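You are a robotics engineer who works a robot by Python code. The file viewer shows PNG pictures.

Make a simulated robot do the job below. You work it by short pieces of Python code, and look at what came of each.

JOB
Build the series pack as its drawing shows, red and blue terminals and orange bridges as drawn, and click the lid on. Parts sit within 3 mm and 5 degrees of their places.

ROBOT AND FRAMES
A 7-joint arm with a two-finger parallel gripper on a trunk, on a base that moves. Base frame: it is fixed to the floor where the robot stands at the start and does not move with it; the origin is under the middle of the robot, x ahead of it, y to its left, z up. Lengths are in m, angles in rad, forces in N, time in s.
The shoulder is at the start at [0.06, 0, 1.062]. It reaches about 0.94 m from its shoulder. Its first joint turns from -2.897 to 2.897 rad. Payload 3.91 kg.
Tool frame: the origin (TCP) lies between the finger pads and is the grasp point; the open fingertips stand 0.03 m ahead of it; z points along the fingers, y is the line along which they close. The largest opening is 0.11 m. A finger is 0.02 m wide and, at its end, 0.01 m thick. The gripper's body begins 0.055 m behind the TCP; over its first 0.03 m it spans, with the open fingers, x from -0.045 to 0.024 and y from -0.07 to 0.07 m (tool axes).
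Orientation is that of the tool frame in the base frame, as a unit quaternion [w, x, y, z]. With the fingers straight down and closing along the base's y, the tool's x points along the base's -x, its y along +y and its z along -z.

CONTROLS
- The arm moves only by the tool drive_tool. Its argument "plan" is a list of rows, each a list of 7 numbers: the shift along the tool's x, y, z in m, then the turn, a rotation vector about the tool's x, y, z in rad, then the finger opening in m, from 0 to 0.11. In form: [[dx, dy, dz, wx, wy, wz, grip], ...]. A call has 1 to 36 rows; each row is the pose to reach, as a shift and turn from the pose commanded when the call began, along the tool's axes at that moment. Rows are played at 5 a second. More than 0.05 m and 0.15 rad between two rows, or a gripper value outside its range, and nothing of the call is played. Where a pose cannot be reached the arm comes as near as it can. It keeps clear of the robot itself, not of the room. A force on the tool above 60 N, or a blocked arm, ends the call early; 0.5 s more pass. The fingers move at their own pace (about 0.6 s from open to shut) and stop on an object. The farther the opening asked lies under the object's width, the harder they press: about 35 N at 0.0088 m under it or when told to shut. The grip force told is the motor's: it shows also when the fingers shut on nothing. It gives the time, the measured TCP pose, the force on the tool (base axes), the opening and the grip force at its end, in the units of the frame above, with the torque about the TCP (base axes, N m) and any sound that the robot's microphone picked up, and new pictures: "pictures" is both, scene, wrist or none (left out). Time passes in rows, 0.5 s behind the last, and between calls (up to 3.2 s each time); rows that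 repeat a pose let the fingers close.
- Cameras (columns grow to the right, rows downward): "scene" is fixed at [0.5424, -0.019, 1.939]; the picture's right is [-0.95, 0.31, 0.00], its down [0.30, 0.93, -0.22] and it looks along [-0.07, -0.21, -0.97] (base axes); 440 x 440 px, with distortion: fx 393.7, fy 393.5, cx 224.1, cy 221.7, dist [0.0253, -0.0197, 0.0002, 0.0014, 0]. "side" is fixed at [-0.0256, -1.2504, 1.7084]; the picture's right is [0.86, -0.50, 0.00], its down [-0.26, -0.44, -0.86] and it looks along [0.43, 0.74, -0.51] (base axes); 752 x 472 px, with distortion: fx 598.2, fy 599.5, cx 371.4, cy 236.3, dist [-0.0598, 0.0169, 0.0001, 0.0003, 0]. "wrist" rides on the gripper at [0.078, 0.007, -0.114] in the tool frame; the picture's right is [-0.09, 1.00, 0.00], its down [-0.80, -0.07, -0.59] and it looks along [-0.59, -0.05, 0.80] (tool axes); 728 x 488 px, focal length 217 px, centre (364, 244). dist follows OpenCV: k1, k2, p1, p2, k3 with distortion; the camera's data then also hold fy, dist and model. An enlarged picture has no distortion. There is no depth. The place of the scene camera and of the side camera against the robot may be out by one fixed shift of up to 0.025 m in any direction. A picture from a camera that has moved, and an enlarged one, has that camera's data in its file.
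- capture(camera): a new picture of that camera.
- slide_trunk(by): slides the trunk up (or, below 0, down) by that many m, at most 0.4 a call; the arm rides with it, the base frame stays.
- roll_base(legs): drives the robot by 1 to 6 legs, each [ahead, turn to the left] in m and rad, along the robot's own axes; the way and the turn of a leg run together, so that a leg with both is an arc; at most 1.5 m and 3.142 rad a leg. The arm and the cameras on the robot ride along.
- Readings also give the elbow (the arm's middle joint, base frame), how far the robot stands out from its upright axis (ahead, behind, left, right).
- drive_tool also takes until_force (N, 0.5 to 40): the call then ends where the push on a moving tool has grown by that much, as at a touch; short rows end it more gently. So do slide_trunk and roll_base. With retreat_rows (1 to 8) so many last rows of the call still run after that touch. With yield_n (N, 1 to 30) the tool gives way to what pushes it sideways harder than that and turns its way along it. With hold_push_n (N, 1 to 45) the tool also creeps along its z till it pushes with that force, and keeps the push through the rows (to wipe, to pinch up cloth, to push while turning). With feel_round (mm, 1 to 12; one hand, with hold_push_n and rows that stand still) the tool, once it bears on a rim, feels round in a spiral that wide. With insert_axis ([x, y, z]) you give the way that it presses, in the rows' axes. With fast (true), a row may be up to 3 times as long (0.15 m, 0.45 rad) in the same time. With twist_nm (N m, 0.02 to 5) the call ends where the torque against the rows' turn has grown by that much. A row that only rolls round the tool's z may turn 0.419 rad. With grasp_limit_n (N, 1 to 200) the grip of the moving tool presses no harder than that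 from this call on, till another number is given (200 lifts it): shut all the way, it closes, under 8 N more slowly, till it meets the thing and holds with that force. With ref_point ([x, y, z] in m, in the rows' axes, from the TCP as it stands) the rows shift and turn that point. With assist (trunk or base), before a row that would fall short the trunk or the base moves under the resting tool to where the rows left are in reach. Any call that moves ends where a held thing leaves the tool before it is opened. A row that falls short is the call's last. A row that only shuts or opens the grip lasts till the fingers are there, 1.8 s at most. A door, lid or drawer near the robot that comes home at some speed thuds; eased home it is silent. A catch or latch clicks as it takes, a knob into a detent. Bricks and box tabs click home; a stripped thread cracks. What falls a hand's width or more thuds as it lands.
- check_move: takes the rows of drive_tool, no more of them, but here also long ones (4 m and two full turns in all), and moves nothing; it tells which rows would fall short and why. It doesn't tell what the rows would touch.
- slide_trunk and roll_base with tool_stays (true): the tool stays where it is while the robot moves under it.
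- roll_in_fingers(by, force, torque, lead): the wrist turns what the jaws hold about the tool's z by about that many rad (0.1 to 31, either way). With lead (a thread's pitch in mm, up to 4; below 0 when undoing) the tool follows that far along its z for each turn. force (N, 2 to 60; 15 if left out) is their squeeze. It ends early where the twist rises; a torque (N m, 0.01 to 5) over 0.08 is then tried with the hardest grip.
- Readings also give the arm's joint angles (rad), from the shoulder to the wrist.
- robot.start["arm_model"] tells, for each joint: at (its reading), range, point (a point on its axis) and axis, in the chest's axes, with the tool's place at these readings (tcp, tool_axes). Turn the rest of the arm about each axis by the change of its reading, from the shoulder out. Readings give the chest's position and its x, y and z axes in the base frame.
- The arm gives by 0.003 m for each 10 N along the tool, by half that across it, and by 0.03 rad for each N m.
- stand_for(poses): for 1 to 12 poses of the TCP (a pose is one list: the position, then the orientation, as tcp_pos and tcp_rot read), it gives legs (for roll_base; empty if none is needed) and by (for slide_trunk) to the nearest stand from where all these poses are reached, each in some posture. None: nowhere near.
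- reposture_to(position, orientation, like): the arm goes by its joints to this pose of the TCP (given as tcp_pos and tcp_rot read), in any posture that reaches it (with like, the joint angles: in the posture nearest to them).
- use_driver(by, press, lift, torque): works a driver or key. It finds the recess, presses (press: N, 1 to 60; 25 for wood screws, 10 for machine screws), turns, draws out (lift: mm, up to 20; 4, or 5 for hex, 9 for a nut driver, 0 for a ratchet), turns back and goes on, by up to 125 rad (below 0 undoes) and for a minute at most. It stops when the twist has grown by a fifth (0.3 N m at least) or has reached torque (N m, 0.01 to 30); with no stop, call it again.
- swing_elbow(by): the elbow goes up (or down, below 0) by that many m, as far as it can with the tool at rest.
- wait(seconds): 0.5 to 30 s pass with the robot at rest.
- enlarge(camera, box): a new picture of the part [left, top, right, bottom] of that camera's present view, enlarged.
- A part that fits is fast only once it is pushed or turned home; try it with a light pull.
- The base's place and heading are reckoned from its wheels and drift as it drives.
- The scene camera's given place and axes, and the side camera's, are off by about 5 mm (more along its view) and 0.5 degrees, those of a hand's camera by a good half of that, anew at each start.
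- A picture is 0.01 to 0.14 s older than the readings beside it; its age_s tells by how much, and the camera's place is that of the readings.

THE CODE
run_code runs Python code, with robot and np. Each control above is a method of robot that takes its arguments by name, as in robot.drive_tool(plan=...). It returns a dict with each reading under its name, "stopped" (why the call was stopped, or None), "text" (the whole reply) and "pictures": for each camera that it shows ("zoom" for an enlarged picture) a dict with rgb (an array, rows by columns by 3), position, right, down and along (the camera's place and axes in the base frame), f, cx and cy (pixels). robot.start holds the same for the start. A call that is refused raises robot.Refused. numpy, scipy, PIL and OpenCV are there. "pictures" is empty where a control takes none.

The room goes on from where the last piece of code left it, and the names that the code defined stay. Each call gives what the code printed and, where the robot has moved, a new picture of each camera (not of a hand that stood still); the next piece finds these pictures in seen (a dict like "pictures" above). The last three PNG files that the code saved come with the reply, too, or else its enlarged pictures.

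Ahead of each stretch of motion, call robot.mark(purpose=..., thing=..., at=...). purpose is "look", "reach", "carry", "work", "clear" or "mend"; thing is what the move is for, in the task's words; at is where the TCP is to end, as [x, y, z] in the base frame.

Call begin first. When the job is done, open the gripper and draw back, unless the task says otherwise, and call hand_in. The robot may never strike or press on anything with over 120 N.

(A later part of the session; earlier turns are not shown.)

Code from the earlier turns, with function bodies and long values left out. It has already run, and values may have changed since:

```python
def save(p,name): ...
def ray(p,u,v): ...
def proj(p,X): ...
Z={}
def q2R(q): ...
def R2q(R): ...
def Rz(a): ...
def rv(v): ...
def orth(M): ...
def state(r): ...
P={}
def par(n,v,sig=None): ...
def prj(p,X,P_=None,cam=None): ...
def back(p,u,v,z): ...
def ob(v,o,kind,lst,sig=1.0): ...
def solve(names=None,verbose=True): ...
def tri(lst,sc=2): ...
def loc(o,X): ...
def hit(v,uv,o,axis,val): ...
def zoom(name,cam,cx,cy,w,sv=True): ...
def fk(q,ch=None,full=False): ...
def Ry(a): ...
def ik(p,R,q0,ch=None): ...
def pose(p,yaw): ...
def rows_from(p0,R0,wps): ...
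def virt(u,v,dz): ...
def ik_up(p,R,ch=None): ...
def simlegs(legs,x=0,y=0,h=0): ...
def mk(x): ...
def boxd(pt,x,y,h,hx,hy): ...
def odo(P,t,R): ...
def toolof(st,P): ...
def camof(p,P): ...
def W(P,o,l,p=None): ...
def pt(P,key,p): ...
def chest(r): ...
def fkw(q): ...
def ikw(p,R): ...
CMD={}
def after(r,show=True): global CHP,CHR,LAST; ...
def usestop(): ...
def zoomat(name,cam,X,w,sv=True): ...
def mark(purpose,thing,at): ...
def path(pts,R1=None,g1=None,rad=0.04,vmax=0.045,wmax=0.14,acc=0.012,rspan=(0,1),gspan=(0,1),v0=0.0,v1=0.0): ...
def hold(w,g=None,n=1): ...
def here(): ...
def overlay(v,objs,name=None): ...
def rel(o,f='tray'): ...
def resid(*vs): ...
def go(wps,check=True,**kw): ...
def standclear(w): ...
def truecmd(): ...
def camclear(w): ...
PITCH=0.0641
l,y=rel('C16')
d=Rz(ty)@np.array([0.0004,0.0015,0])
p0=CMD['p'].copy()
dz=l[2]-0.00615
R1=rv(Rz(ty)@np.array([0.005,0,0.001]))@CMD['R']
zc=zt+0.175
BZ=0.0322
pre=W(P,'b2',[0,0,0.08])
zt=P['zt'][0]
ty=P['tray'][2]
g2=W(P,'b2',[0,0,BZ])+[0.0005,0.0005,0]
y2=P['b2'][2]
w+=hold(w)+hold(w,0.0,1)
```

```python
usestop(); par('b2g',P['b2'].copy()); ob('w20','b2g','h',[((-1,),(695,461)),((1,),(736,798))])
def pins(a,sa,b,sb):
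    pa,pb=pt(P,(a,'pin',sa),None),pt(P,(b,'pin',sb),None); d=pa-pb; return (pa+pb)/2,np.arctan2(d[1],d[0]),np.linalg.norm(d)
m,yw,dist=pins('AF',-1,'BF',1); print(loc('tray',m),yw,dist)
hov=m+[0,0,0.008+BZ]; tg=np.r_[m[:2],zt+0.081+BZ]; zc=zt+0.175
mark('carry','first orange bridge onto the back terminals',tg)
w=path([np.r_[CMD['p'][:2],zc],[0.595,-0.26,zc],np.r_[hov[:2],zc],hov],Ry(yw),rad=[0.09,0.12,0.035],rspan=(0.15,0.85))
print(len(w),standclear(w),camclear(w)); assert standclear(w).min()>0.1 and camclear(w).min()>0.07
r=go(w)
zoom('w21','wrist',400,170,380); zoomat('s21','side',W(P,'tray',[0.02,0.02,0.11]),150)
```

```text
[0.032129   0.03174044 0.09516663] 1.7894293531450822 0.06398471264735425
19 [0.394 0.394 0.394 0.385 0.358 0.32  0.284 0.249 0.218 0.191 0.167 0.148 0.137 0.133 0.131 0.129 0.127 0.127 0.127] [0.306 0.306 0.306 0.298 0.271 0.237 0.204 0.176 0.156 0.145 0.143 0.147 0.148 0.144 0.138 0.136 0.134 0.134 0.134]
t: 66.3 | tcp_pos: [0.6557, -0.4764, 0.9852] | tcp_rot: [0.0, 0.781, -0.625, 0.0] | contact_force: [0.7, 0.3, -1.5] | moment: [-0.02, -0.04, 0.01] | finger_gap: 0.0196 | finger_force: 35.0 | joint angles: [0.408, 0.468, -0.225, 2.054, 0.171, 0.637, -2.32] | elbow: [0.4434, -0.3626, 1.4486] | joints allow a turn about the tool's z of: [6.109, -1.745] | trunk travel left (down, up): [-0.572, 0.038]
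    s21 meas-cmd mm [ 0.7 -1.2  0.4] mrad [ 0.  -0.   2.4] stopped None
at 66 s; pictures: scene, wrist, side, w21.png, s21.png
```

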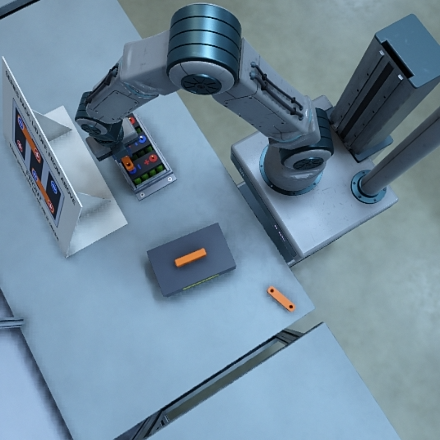

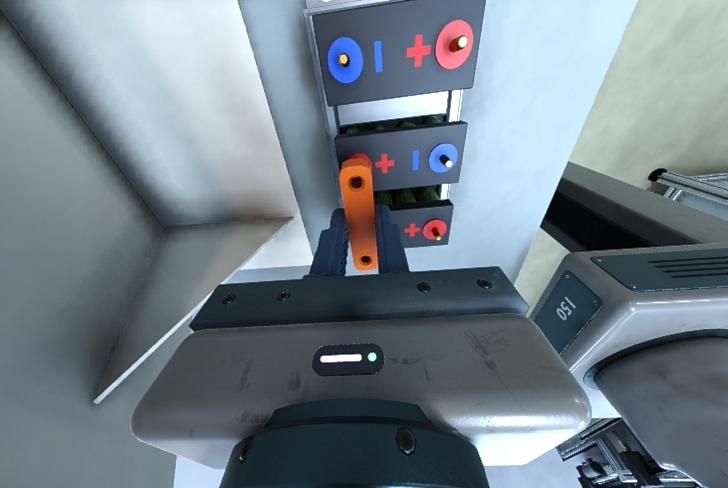

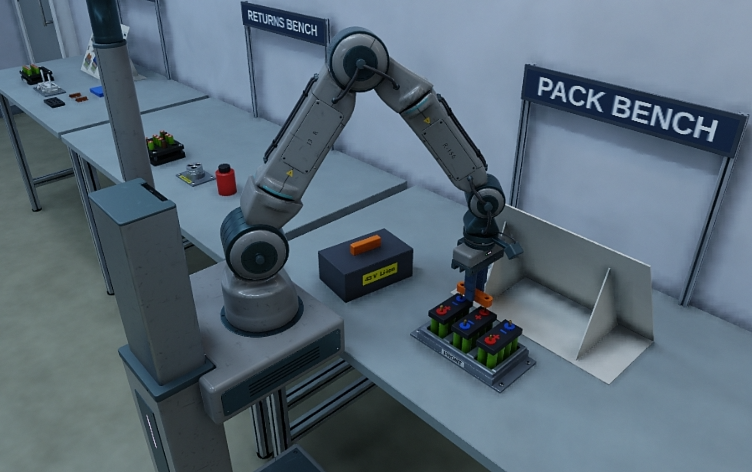

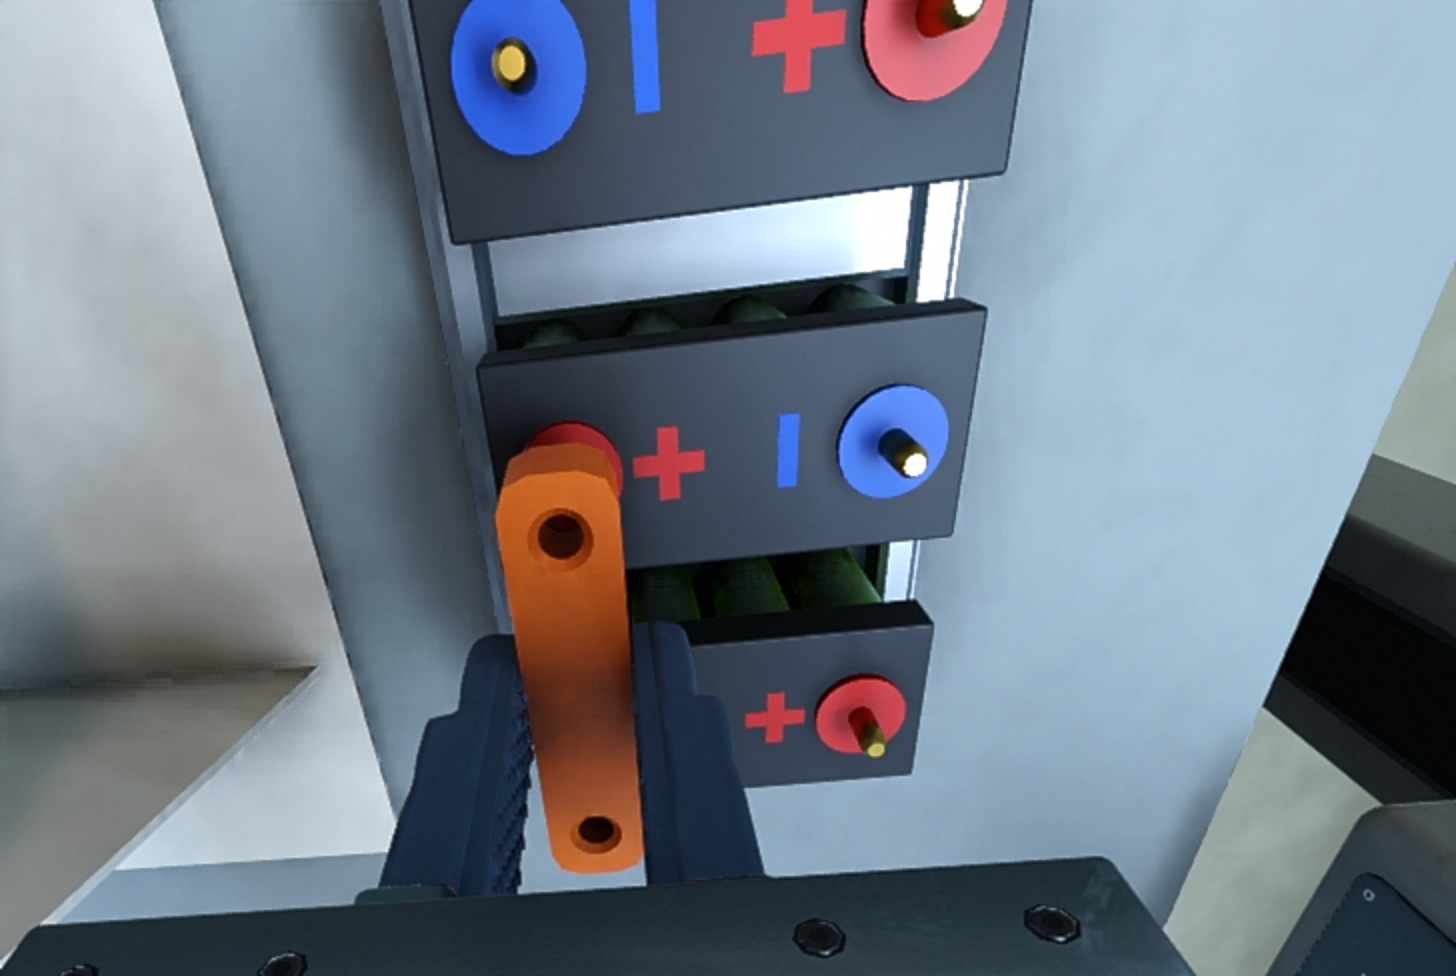

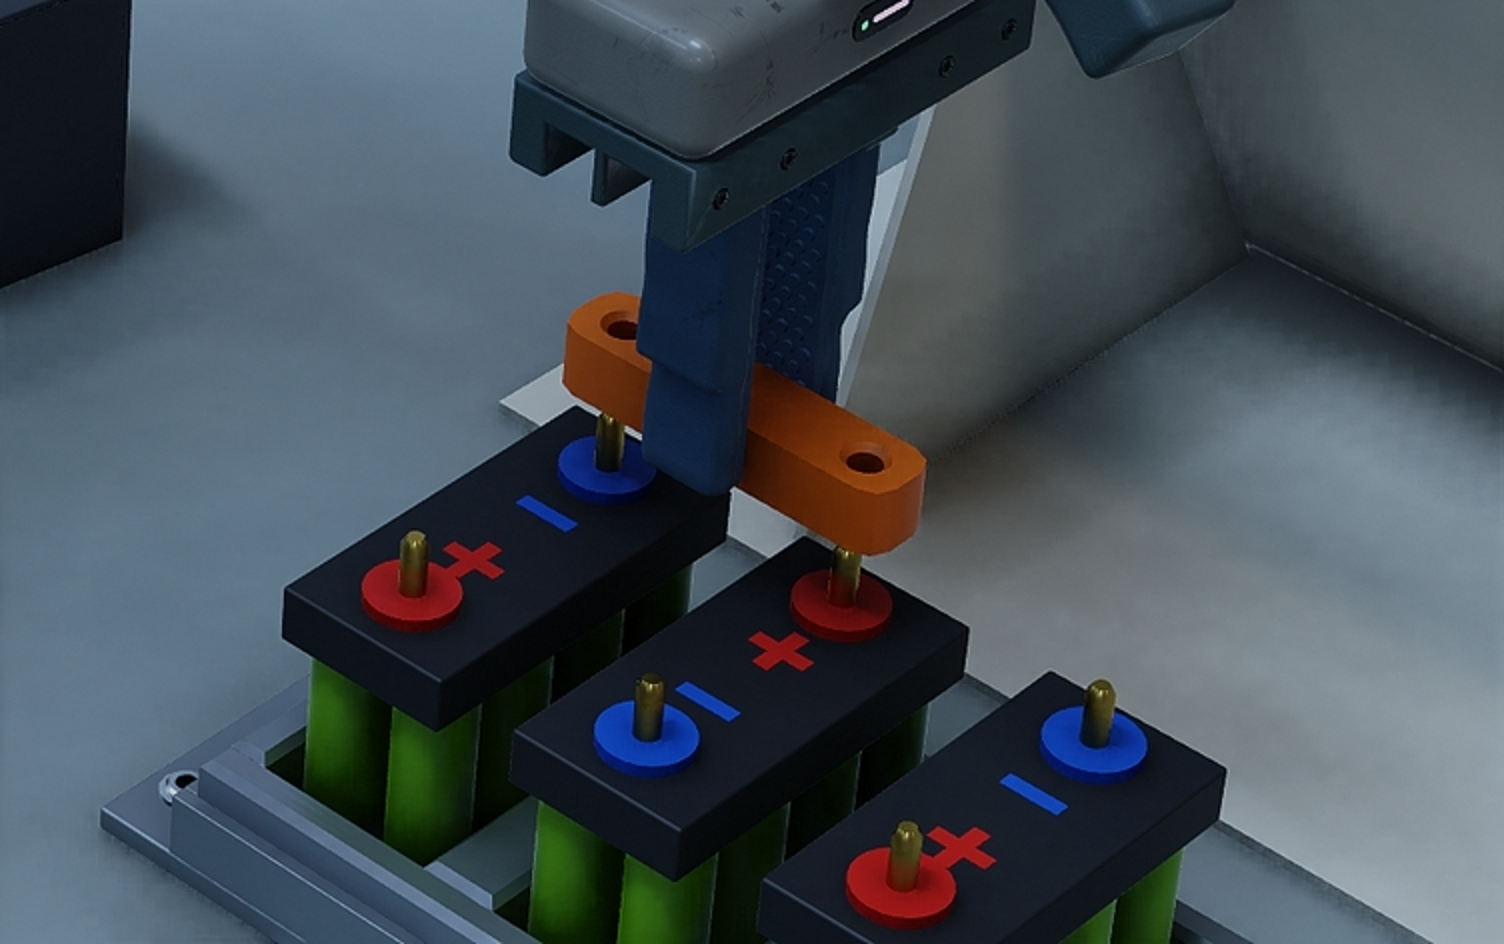

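```python
par('b21',np.r_[m+[0,0,0.008],yw,0,0],[1,1,1,1,0.005,0.005])
ob('w21','b21','h',[((-1,),(561,540)),((1,),(597,834))]); ob('s21','b21','h',[((-1,),(866,458)),((1,),(625,325))])
ob('w21','CF','pin',[((-1,),(510,61))]); ob('w21','BF','pin',[((-1,),(914,465))]); ob('w21','AF','pin',[((1,),(876,750))])
ob('w21','CF','c',[((-1,-1,1),(452,246)),((1,-1,1),(1007,174))]); ob('w21','BF','c',[((1,-1,1),(477,367)),((-1,-1,1),(988,308)),((-1,1,1),(954,537))]); ob('w21','AF','c',[((1,1,1),(934,623)),((1,-1,1),(912,774))])
ob('s21','g','gs',[((1,1),(720,199)),((1,2),(788,159)),((-1,2),(946,66)),((-1,1),(1009,29))])
solve(verbose=False); zt=P['zt'][0]; ty=P['tray'][2]; resid('w21','s21')
for k in ['zt','s21','tray','brd']: print(k,np.round(P[k],4))
l,y=rel('b21'); m,yw,dist=pins('AF',-1,'BF',1); print('pins',np.round(loc('tray',m)*1000,2),'yaw diff mrad',(yw-P['b21'][3])*1000); truecmd()
print(hit('s19',(651,458),'BF',0,-0.032),hit('s19',(923,617),'CF',0,0.032))
```

```text
w21 b21h-1[ 0.  -0.1] b21h1[-0.   0.3] CFpin-1[0.7 0.7] BFpin-1[ 1.  -0.1] AFpin1[ 0.2 -0.1] CFc-1-11[-0.  -0.8] CFc1-11[-0.4 -0.2] BFc1-11[-0.7  0. ] BFc-1-11[ 0.  -0.4] BFc-111[-0.9 -0.2] AFc111[0.  0.1] AFc1-11[-0.4  0.5]
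s21 b21h-1[-0.1 -0.1] b21h1[0.2 0.4] ggs11[0.4 0.1] ggs12[0.  0.2] ggs-12[-0.1 -0. ] ggs-11[-0.2 -0.1]
zt [0.8495]
s21 [ 0.0001 -0.      0.      0.0001 -0.0005 -0.0005]
tray [ 0.6311 -0.5135  0.2334]
brd [0.032  0.0153]
b21 in tray mm [ 32.38  30.36 103.27] yaw mrad -7.3 tilt [ 0.3 -0. ]
pins [32.12 31.75 95.17] yaw diff mrad -7.172078641636936
true-cmd (tray axes) [ 0.4 -1.4  0.4] [-0.  -0.5  1.8]
[-32.   18.3  84.8] [32.  15.  31.8]
at 66 s; pictures: none, as the robot has not moved
```

```python
lm=loc('tray',m); d=Rz(ty)@np.array([lm[0]-l[0],lm[1]-l[1]+0.0001,0]); p0=CMD['p'].copy(); dz=l[2]-0.081; R1=Rz(-0.008)@CMD['R']
w=[(p0+d*min(1,(i+1)/1)-[0,0,z],R1,0.0) for i,z in enumerate([0.003,0.0065,0.010,0.0135,0.017,0.020,dz+0.001,dz+0.004])]
r=go(w,until_force=25)
zoom('w22','wrist',400,170,380); zoomat('s22','side',W(P,'tray',[0.02,0.02,0.11]),150)
```

```text
t: 68.1 | tcp_pos: [0.6546, -0.475, 0.9645] | tcp_rot: [0.0, 0.778, -0.629, 0.0] | contact_force: [0.1, -1.8, 13.9] | moment: [0.05, 0.17, -0.01] | finger_gap: 0.0196 | finger_force: 34.6 | joint angles: [0.417, 0.511, -0.209, 2.066, 0.185, 0.583, -2.32] | elbow: [0.4601, -0.3669, 1.4411] | joints allow a turn about the tool's z of: [6.109, -1.745] | trunk travel left (down, up): [-0.572, 0.038]
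    s22 meas-cmd mm [ 0.2 -1.2  6. ] mrad [ 0.  -0.   0.4] stopped None
at 68 s; pictures: scene, wrist, side, w22.png, s22.png
```

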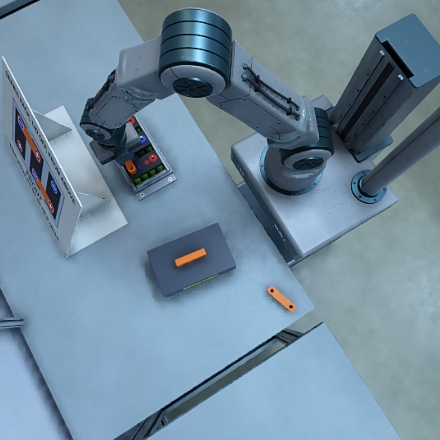

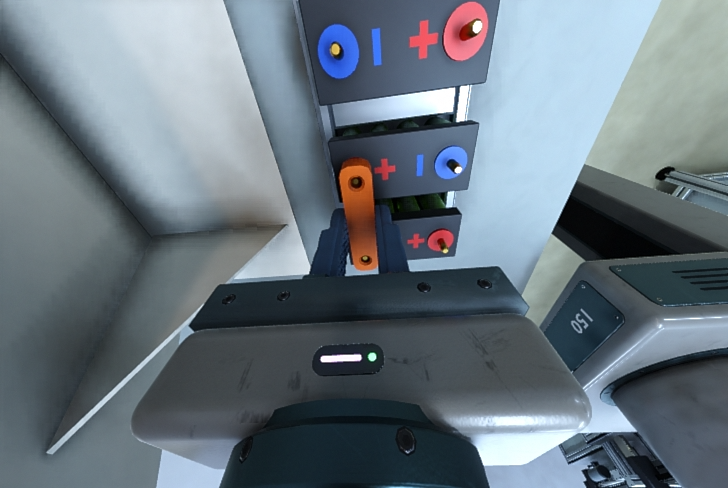

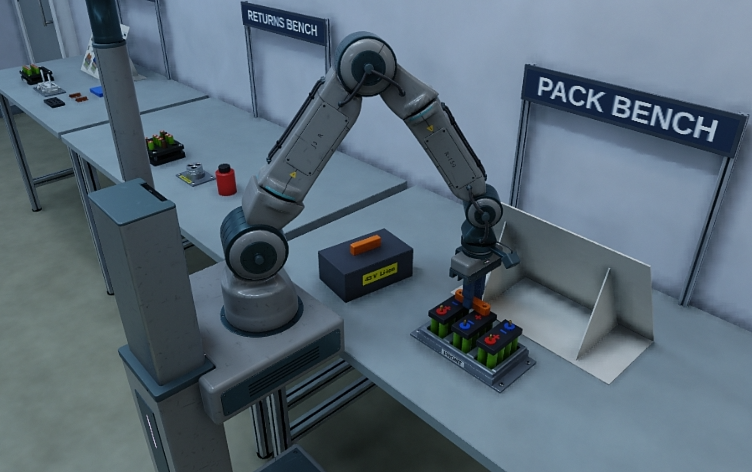

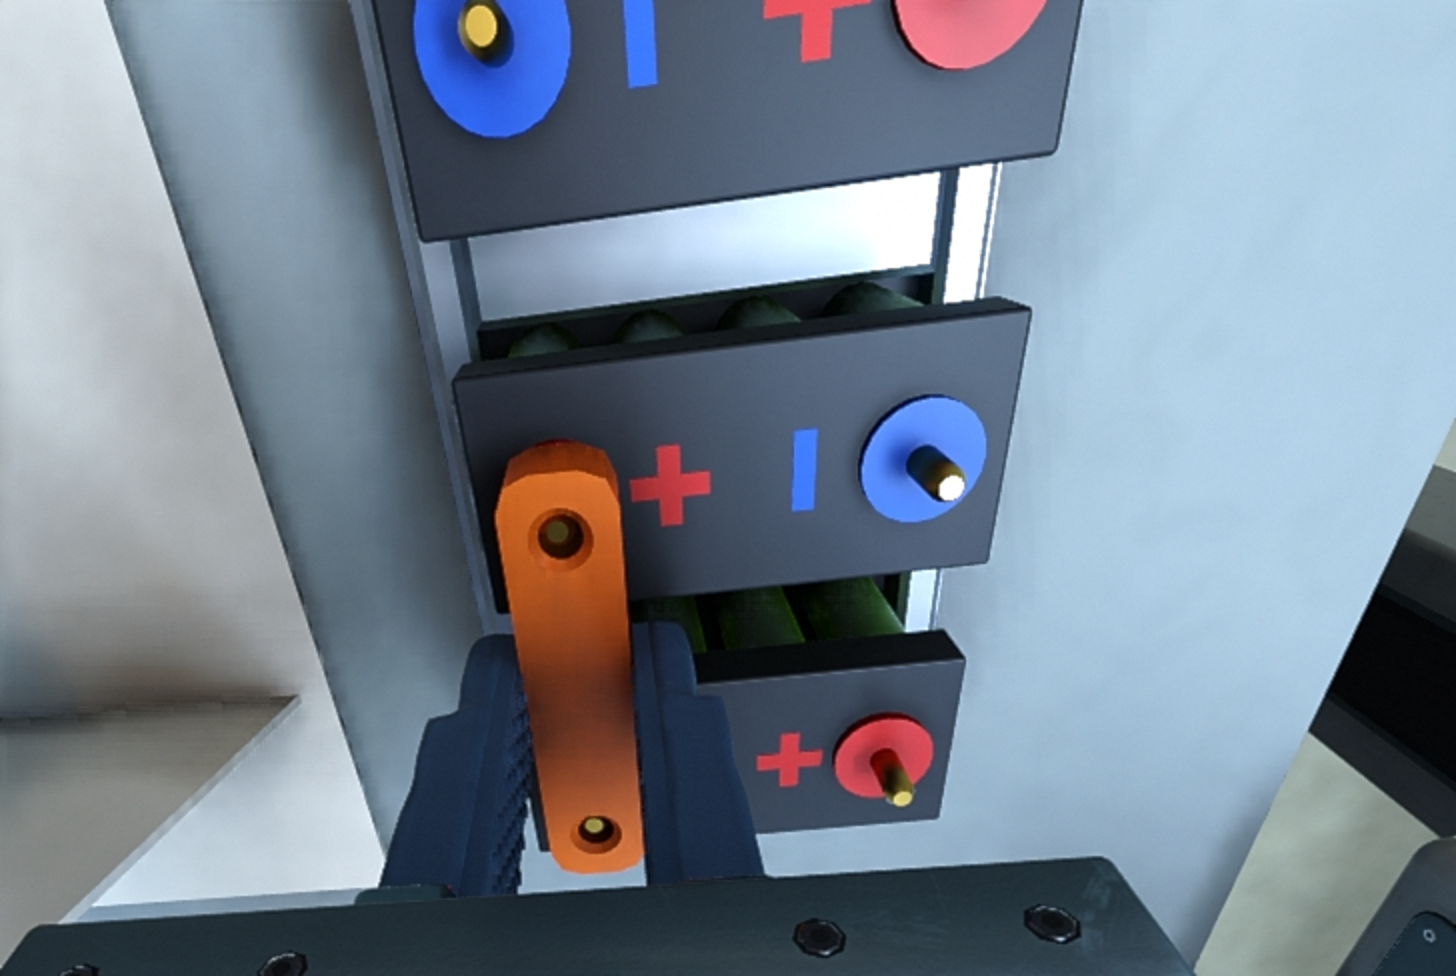

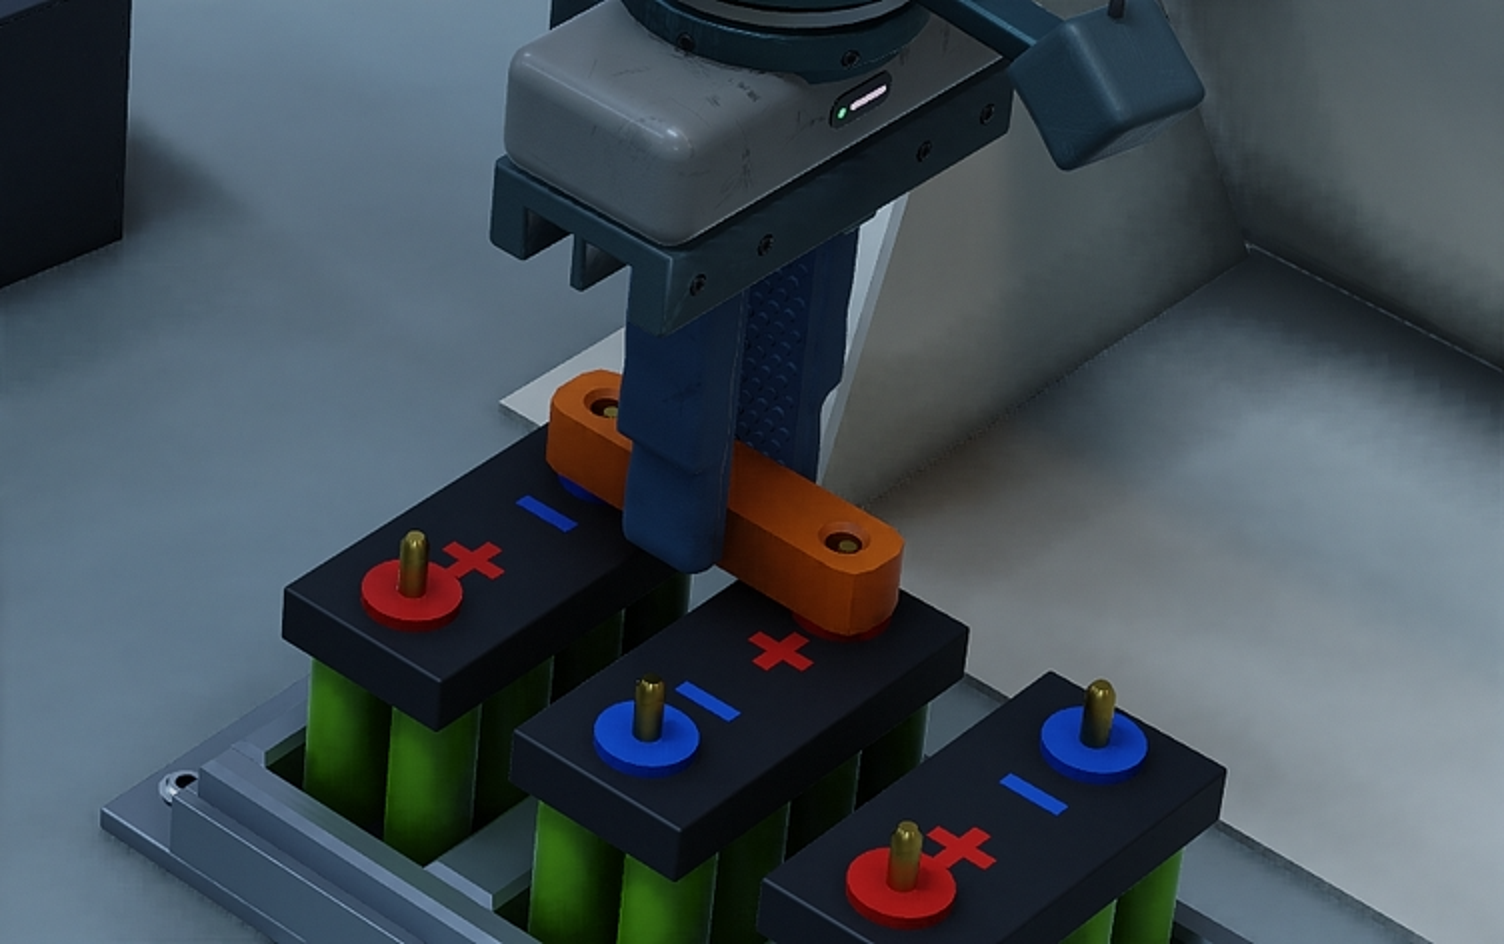

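```python
par('b22',np.r_[m-[0,0,0.013],yw,0,0],[1,1,1,1,0.01,0.01])
ob('w22','b22','h',[((-1,),(561,540)),((1,),(597,834))]); ob('s22','b22','h',[((-1,),(844,538)),((1,),(608,404))])
ob('w22','CF','pin',[((-1,),(480,25))]); ob('w22','BF','pin',[((-1,),(950,488))]); ob('w22','AF','pin',[((1,),(902,798))])
ob('w22','CF','c',[((-1,-1,1),(421,243)),((1,-1,1),(1059,153))]); ob('w22','BF','c',[((1,-1,1),(452,381)),((-1,-1,1),(1032,308)),((-1,1,1),(989,564))]); ob('w22','AF','c',[((1,1,1),(966,658)),((1,-1,1),(939,819))])
ob('s22','g','gs',[((1,1),(698,286)),((1,2),(766,245)),((-1,2),(924,151)),((-1,1),(987,114))])
solve(['b22','s22'],verbose=False); resid('w22','s22'); rel('b22'); truecmd()
for a,b in [((650,456),(528,352)),((922,617),(417,174)),((1128,461),(216,283)),((399,300),(636,537)),((859,311),(325,463)),((608,163),(432,650))]:
    X,e=tri([('s19',a),('c19',b)]); print('collar top',np.round(loc('tray',X)*1000,1),round(e*1000,2))
print(r['text'])
zoomat('s22b','side',W(P,'tray',[0.03,0.0,0.085]),60)
```

```text
w22 b22h-1[0.  0.1] b22h1[0.  0.1] CFpin-1[0.3 0.4] BFpin-1[ 0.9 -0.1] AFpin1[0.5 0.1] CFc-1-11[-0.  -0.4] CFc1-11[-1.1  0.3] BFc1-11[-0.4 -0.1] BFc-1-11[ 0.4 -0.3] BFc-111[-0.6 -0.2] AFc111[-0.  -0.3] AFc1-11[-0.3  0. ]
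s22 b22h-1[0.1 0.1] b22h1[0.1 0. ] ggs11[ 0.1 -0.4] ggs12[-0.1  0.1] ggs-12[0.2 0.2] ggs-11[0.3 0.1]
b22 in tray mm [31.48 32.52 81.91] yaw mrad -15.9 tilt [-0.7  0. ]
true-cmd (tray axes) [-0.2 -0.8  5.5] [ 0.1 -1.3  0.7]
collar top [-32.7  -0.7  80.8] 0.01
collar top [-32.1 -64.4  80.5] 0.09
collar top [ 31.8 -64.1  81.2] 0.06
collar top [-31.7  63.3  81.4] 0.06
collar top [31.3 -0.7 81.3] 0.04
collar top [32.1 63.4 82.3] 0.01
t: 68.1
tcp_pos: [0.6546, -0.475, 0.9645]
tcp_rot: [0.0, 0.778, -0.629, 0.0]
contact_force: [0.1, -1.8, 13.9]
moment: [0.05, 0.17, -0.01]
finger_gap: 0.0196
finger_force: 34.6
joint angles: [0.417, 0.511, -0.209, 2.066, 0.185, 0.583, -2.32]
elbow: [0.4601, -0.3669, 1.4411]
joints allow a turn about the tool's z of: [6.109, -1.745]
trunk travel left (down, up): [-0.572, 0.038]
robot x, y, heading: [0.1886, -0.3296, 0.22]
stands out: [0.483, 0.25, 0.258, 0.346]
chest position: [0.1883, -0.3278, 1.1271]
chest axes: [[0.9765, 0.2156, 0.0008], [-0.2156, 0.9765, -0.0002], [-0.0008, 0.0001, 1.0]]
at 68 s; pictures: s22b.png
```

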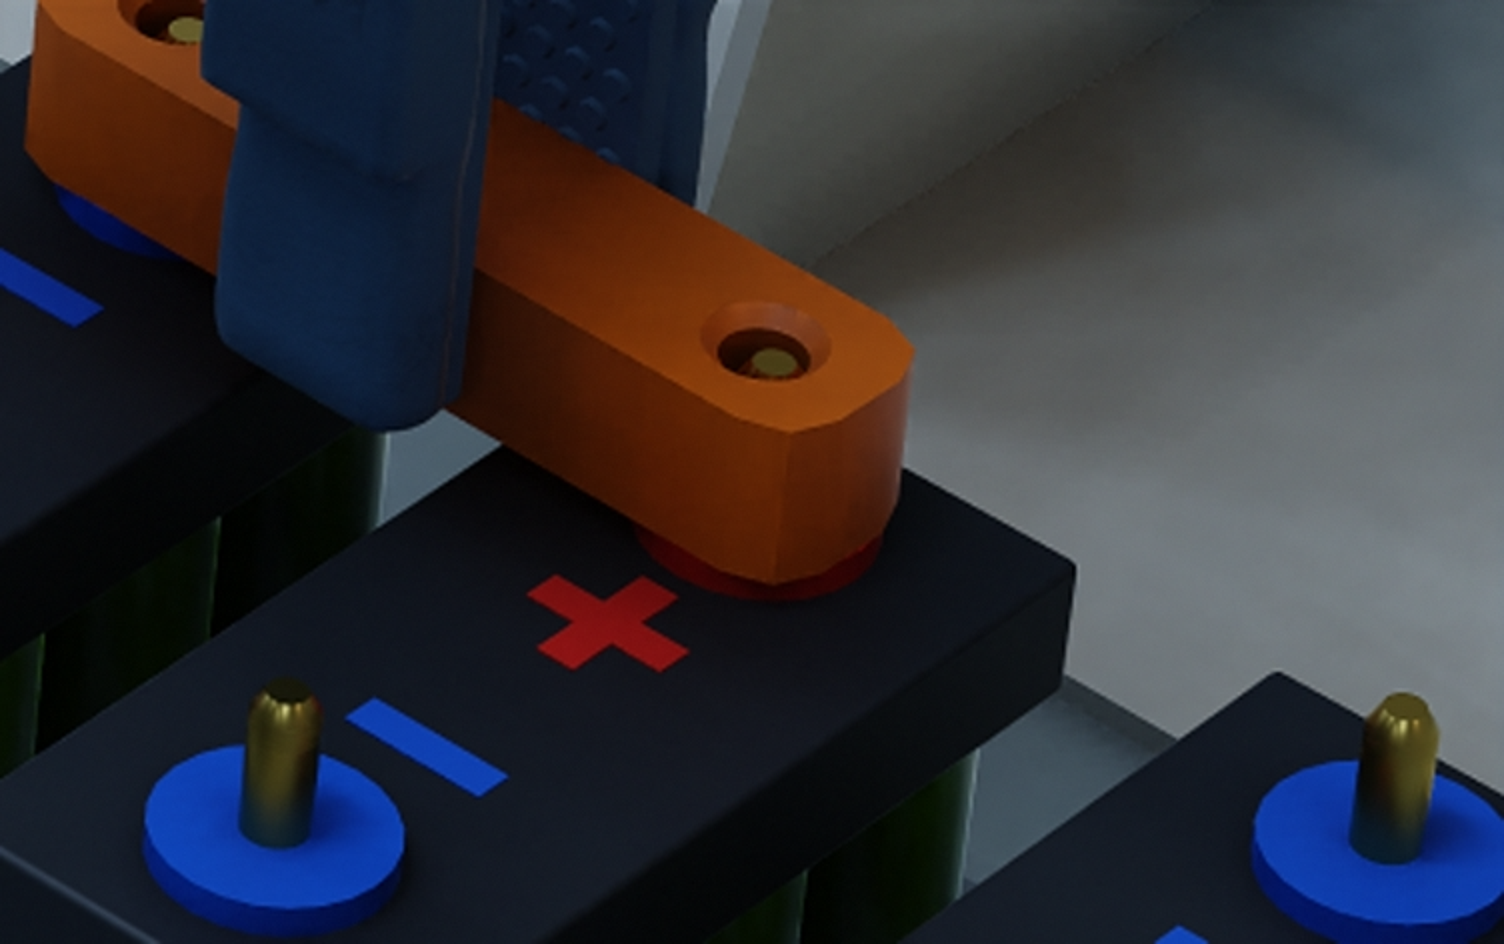

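```python
p=Z['s22b']; top=P['b22'][2]+P['brd'][1]
X=back(p,789/2,431/2,top)
zs=np.linspace(0.010,0.020,101); e=[np.linalg.norm(prj(p,X-[0,0,z])*2-[776,584]) for z in zs]; print('bridge height',zs[np.argmin(e)],min(e),'top',(top-zt)*1000)
X=pt(P,('BF','pin',-1),p); print(prj(p,X)*2)
e=[np.linalg.norm(prj(p,X-[0,0,z])*2-prj(p,X)*2-np.array([275-287,824-690])) for z in zs]; print('pin length',zs[np.argmin(e)],min(e),(X[2]-zt)*1000)
X=pt(P,('BF','pin',1),p); print(prj(p,X)*2,'seen',(773,362))
```

```text
bridge height 0.016 5.129263306358659 top 97.16489720137933
[286.89093477 693.86343667]
pin length 0.013900000000000001 1.140944228281299 95.23034485802961
[774.28158458 363.35597988] seen (773, 362)
at 68 s; pictures: none, as the robot has not moved
```

```python
zc=zt+0.175; y1=P['b1'][2]; pre=W(P,'b1',[0,0,0.08]); g1=W(P,'b1',[0,0,BZ])
mark('clear','first orange bridge',np.r_[CMD['p'][:2],zc])
r=go([(CMD['p']+[0,-0.0005,0.005],CMD['R'],0.04)])
w=path([np.r_[CMD['p'][:2],zc],[0.56,-0.17,zc],np.r_[pre[:2],zc],pre],Ry(y1),0.04,rad=[0.03,0.12,0.07],rspan=(0.13,0.9))
print(len(w),standclear(w),camclear(w)); assert standclear(w).min()>0.1 and camclear(w).min()>0.07
print(robot.check_move(plan=rows_from(CMD['p'],CMD['R'],w+[(g1,Ry(y1),0.04)]))['text'])
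mark('reach','second orange bridge',g1)
r=go(w)
zoom('w24','wrist',364,170,440); zoomat('s24','side',W(P,'tray',[0,0,0.06]),140)
```

```text
t: 68.9 | tcp_pos: [0.6531, -0.4743, 0.9635] | tcp_rot: [0.0, 0.778, -0.629, 0.0] | contact_force: [-0.4, -0.6, -0.4] | moment: [0.01, 0.01, 0.02] | finger_gap: 0.0407 | finger_force: 0.1 | joint angles: [0.417, 0.51, -0.208, 2.07, 0.183, 0.581, -2.32] | elbow: [0.4601, -0.3648, 1.4408] | joints allow a turn about the tool's z of: [6.109, -1.745] | trunk travel left (down, up): [-0.572, 0.038]
    s23 meas-cmd mm [-1.3  0.  -0. ] mrad [ 0.  -0.   0.4] stopped None
19 [0.127 0.127 0.128 0.132 0.135 0.139 0.152 0.176 0.208 0.247 0.288 0.331 0.374 0.418 0.46  0.489 0.495 0.495 0.495] [0.135 0.135 0.136 0.139 0.14  0.141 0.141 0.143 0.15  0.172 0.203 0.24  0.28  0.321 0.362 0.39  0.395 0.395 0.395]
every row is in reach
t: 73.1 | tcp_pos: [0.3729, -0.0008, 0.9306] | tcp_rot: [0.003, 0.871, -0.492, -0.001] | contact_force: [-0.2, -1.2, -0.8] | moment: [-0.02, 0.0, 0.02] | finger_gap: 0.0407 | finger_force: 0.1 | joint angles: [-0.836, 0.438, 0.152, 2.389, -0.187, 0.328, -0.745] | elbow: [0.3408, -0.143, 1.4561] | joints allow a turn about the tool's z of: [5.061, -3.142] | trunk travel left (down, up): [-0.572, 0.038]
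    s24 meas-cmd mm [-0.3 -1.1  1.1] mrad [-4.2  4.7 -2.5] stopped None
at 73 s; pictures: scene, wrist, side, w24.png, s24.png
```

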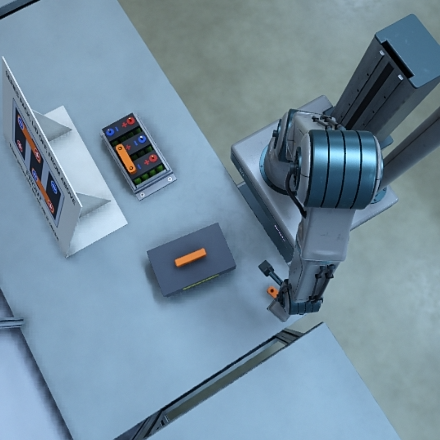

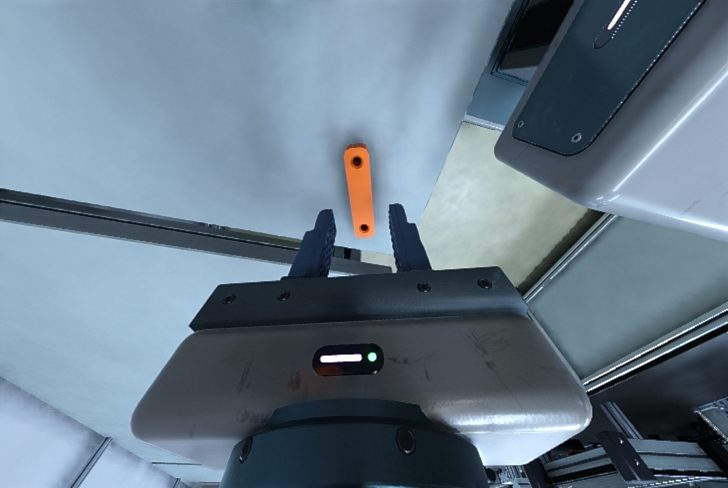

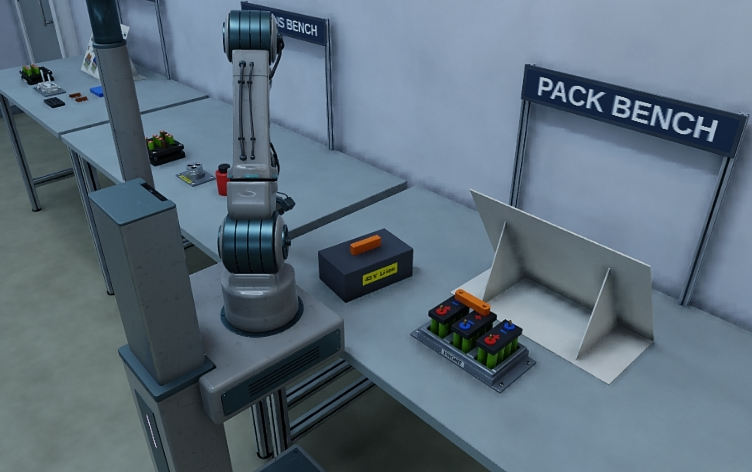

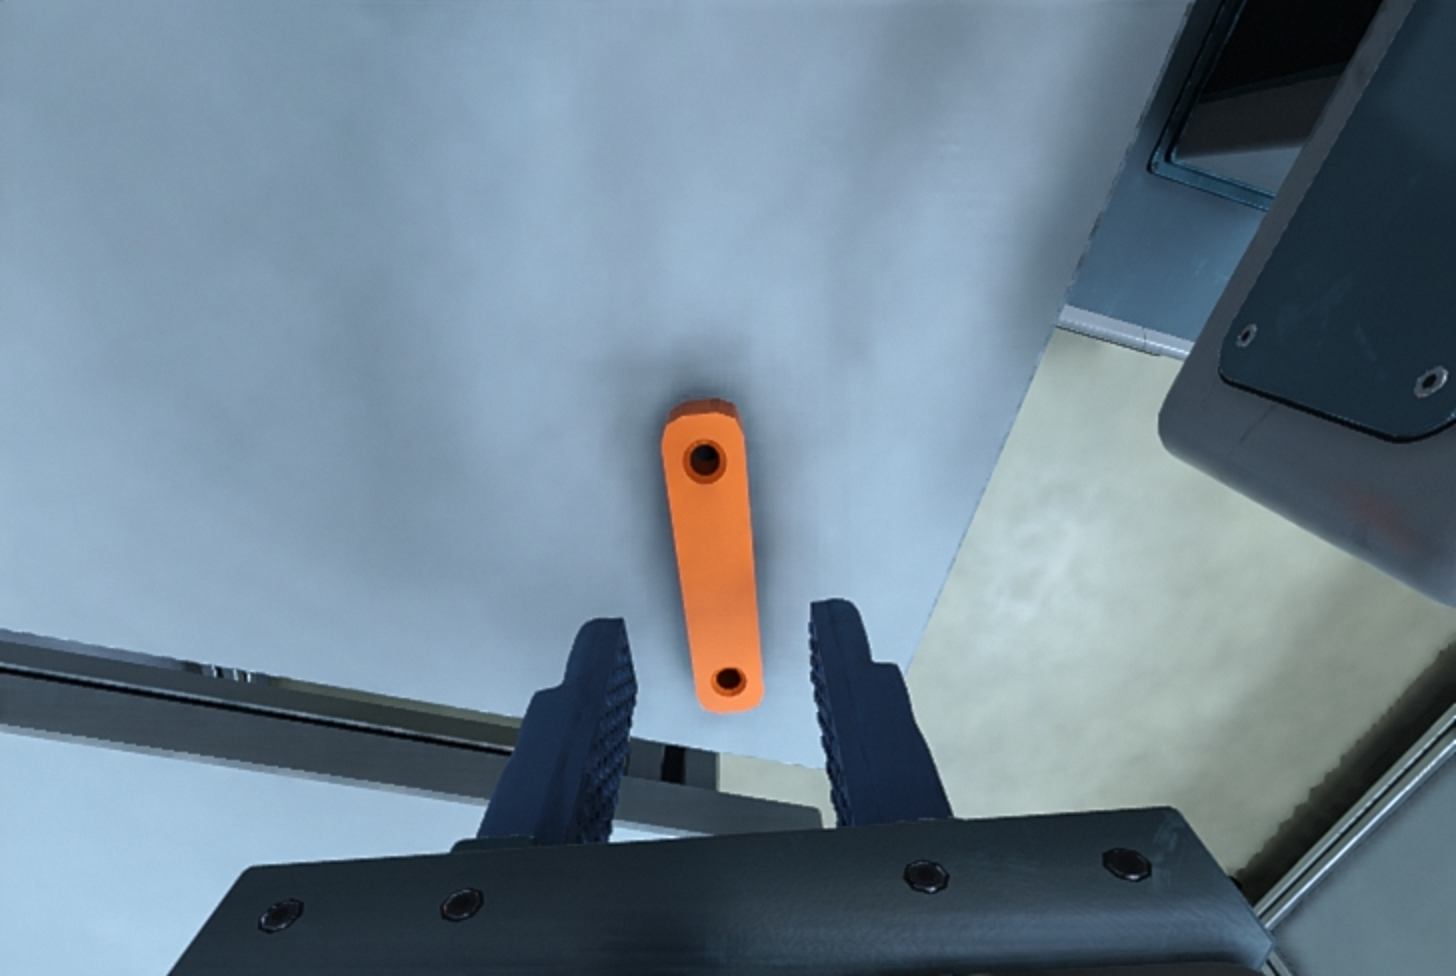

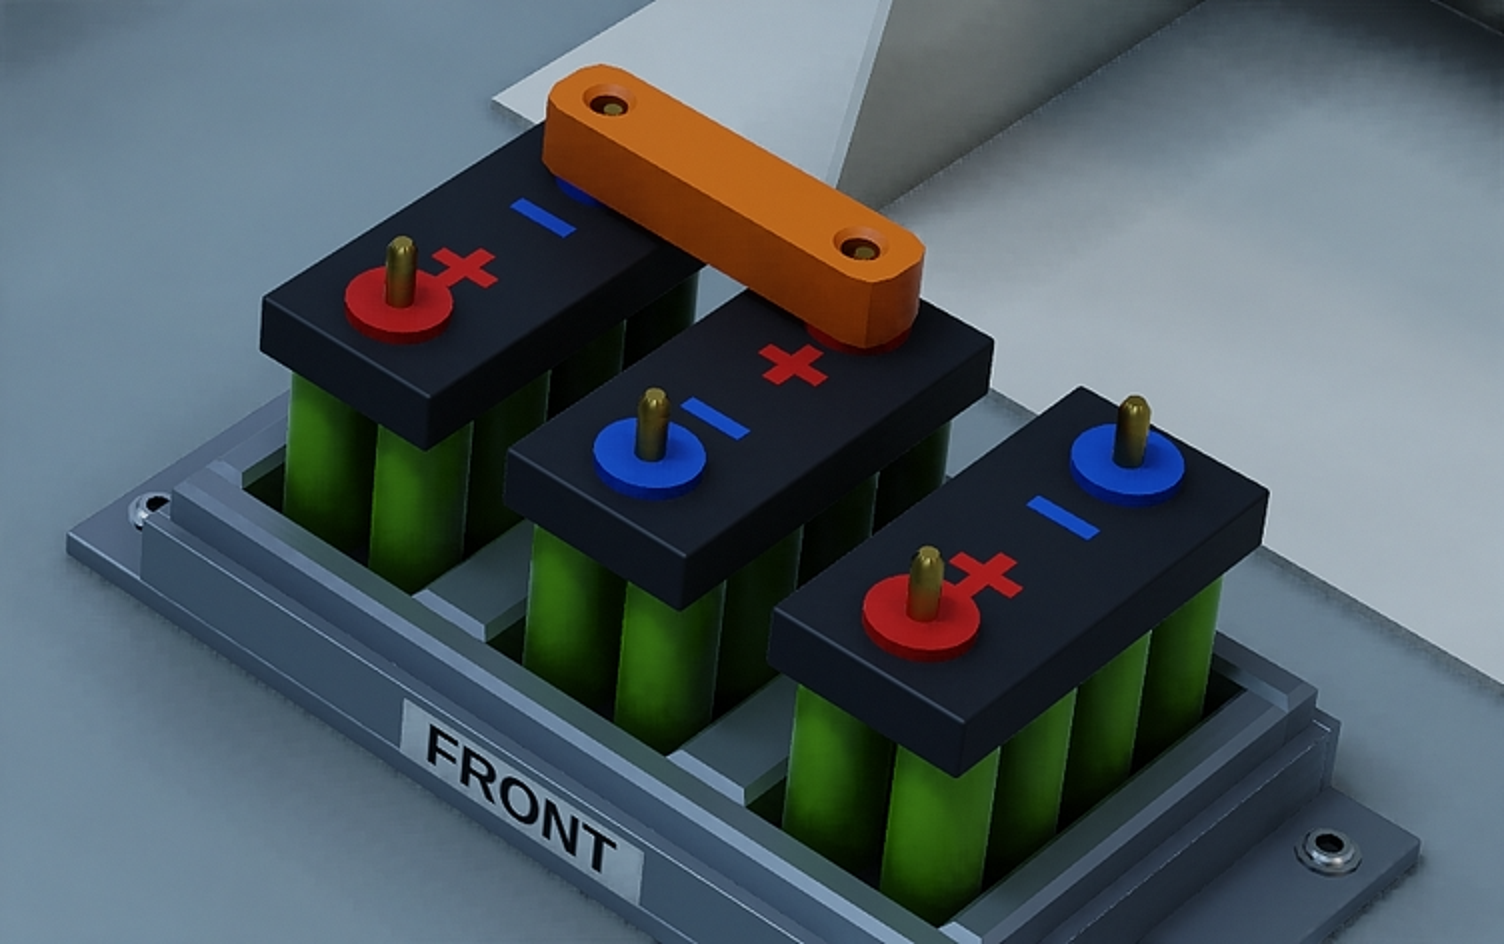

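```python
ob('w24','b1','h',[((-1,),(705,462)),((1,),(729,682))])
solve(['b1','s24'],verbose=False); resid('w24'); print(P['b1']); truecmd()
g1=W(P,'b1',[0,0,BZ])+[0.0002,0.0005,0]; y1=P['b1'][2]
assert np.linalg.norm(g1[:2]-CMD['p'][:2])<0.003
w=path([g1+[0,0,0.025],g1],Ry(y1+0.001),0.040,acc=0.006,rad=0.01); w+=hold(w)+hold(w,0.0,1)
r=go(w)
zoom('w25','wrist',364,190,330)
```

```text
w24 b1h-1[-0.2  0.3] b1h1[-0.1  0.2]
[0.3731747  0.00026456 2.11551865]
true-cmd (tray axes) [-0.4 -0.7  1.2] [-2.8  5.5 -2.4]
t: 75.1 | tcp_pos: [0.371, -0.0, 0.8832] | tcp_rot: [0.002, 0.873, -0.488, 0.0] | contact_force: [0.0, 0.4, 0.9] | mean force: [0.14, 0.34, 0.58] | moment: [-0.01, -0.04, -0.03] | finger_gap: 0.0193 | finger_force: 34.6 | joint angles: [-0.899, 0.578, 0.087, 2.382, -0.232, 0.192, -0.705] | elbow: [0.3481, -0.1006, 1.4257] | joints allow a turn about the tool's z of: [5.061, -3.316] | trunk travel left (down, up): [-0.572, 0.038]
    s25 meas-cmd mm [-2.4 -0.8  1.5] mrad [-3.5  2.   5.6] stopped None
at 75 s; pictures: scene, wrist, side, w25.png
```

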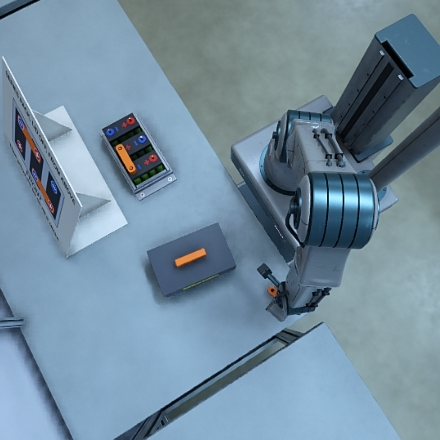

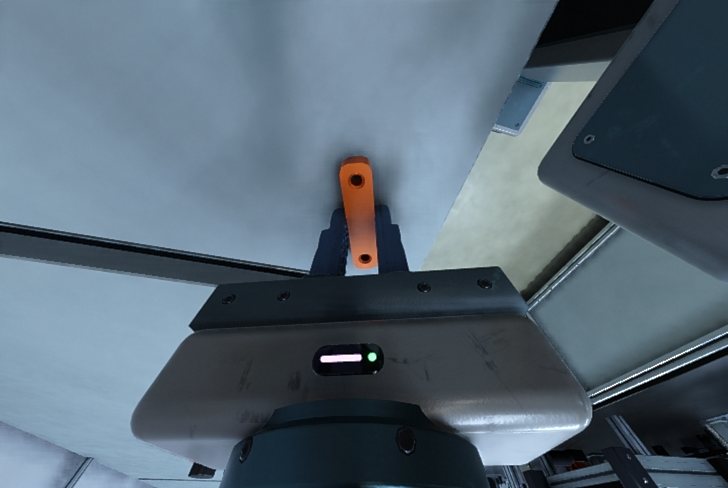

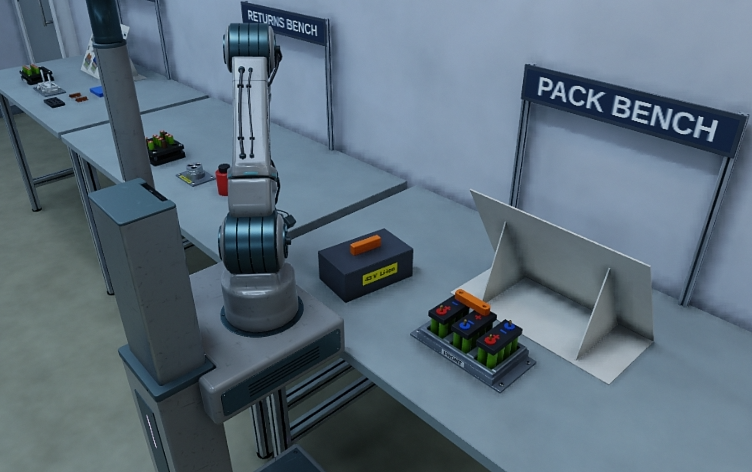

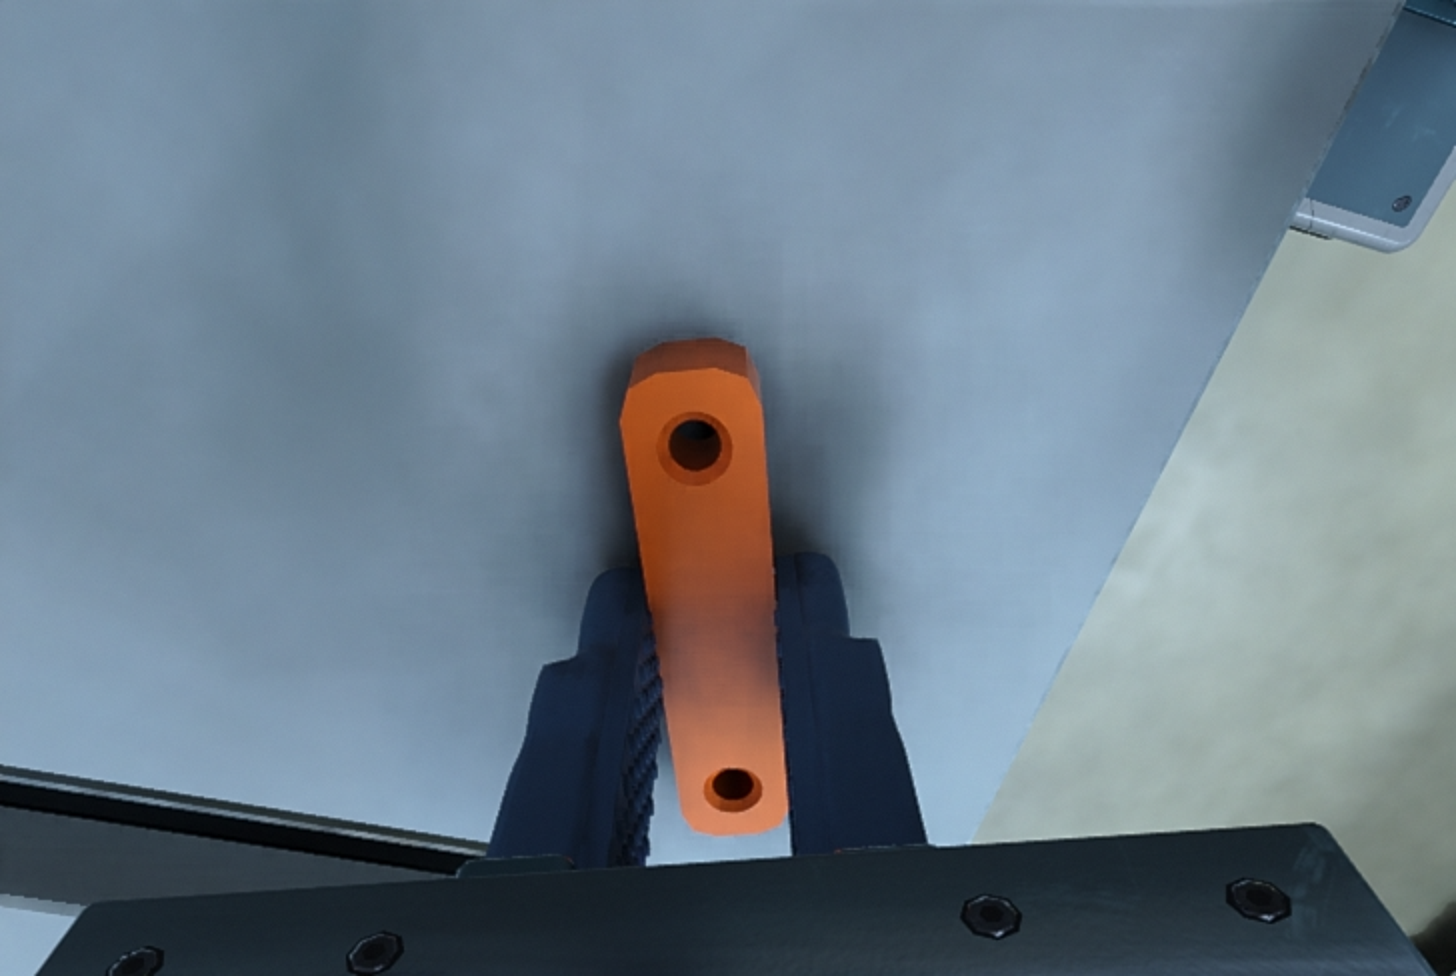

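```python
m,yw,dist=pins('BF',-1,'CF',1); print(loc('tray',m),yw,dist)
hov=m+[0,0,0.008+BZ]+Rz(ty)@np.array([0,0.0015,0]); tg=np.r_[m[:2],zt+0.081+BZ]; zc=zt+0.175
mark('carry','second orange bridge onto the front terminals',tg)
w=path([np.r_[CMD['p'][:2],zc],[0.565,-0.17,zc],np.r_[hov[:2],zc],hov],Ry(yw-0.005),rad=[0.07,0.15,0.035],rspan=(0.2,0.85))
print(len(w),standclear(w),camclear(w)); assert standclear(w).min()>0.1 and camclear(w).min()>0.07
r=go(w)
zoom('w26','wrist',320,190,380); zoomat('s26','side',W(P,'tray',[-0.02,-0.02,0.125]),160)
```

```text
[-0.03225766 -0.03203524  0.09522509] 1.8125592334275966 0.06349969362921878
21 [0.495 0.495 0.495 0.491 0.465 0.422 0.379 0.335 0.293 0.253 0.217 0.189 0.172 0.168 0.173 0.177 0.182 0.187 0.19  0.19  0.19 ] [0.395 0.395 0.395 0.391 0.365 0.324 0.282 0.242 0.205 0.175 0.157 0.154 0.159 0.166 0.174 0.181 0.187 0.192 0.195 0.195 0.195]
t: 79.8 | tcp_pos: [0.6068, -0.551, 0.9854] | tcp_rot: [0.0, 0.787, -0.617, -0.002] | contact_force: [-0.8, -0.1, -0.2] | moment: [-0.01, -0.01, 0.03] | finger_gap: 0.0193 | finger_force: 34.4 | joint angles: [0.579, 0.454, -0.26, 2.082, 0.19, 0.632, -2.564] | elbow: [0.4286, -0.3951, 1.4516] | joints allow a turn about the tool's z of: [6.283, -1.571] | trunk travel left (down, up): [-0.572, 0.038]
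    s26 meas-cmd mm [ 0.  -0.3  0.5] mrad [2.5 3.1 4.2] stopped None
at 80 s; pictures: scene, wrist, side, w26.png, s26.png
```

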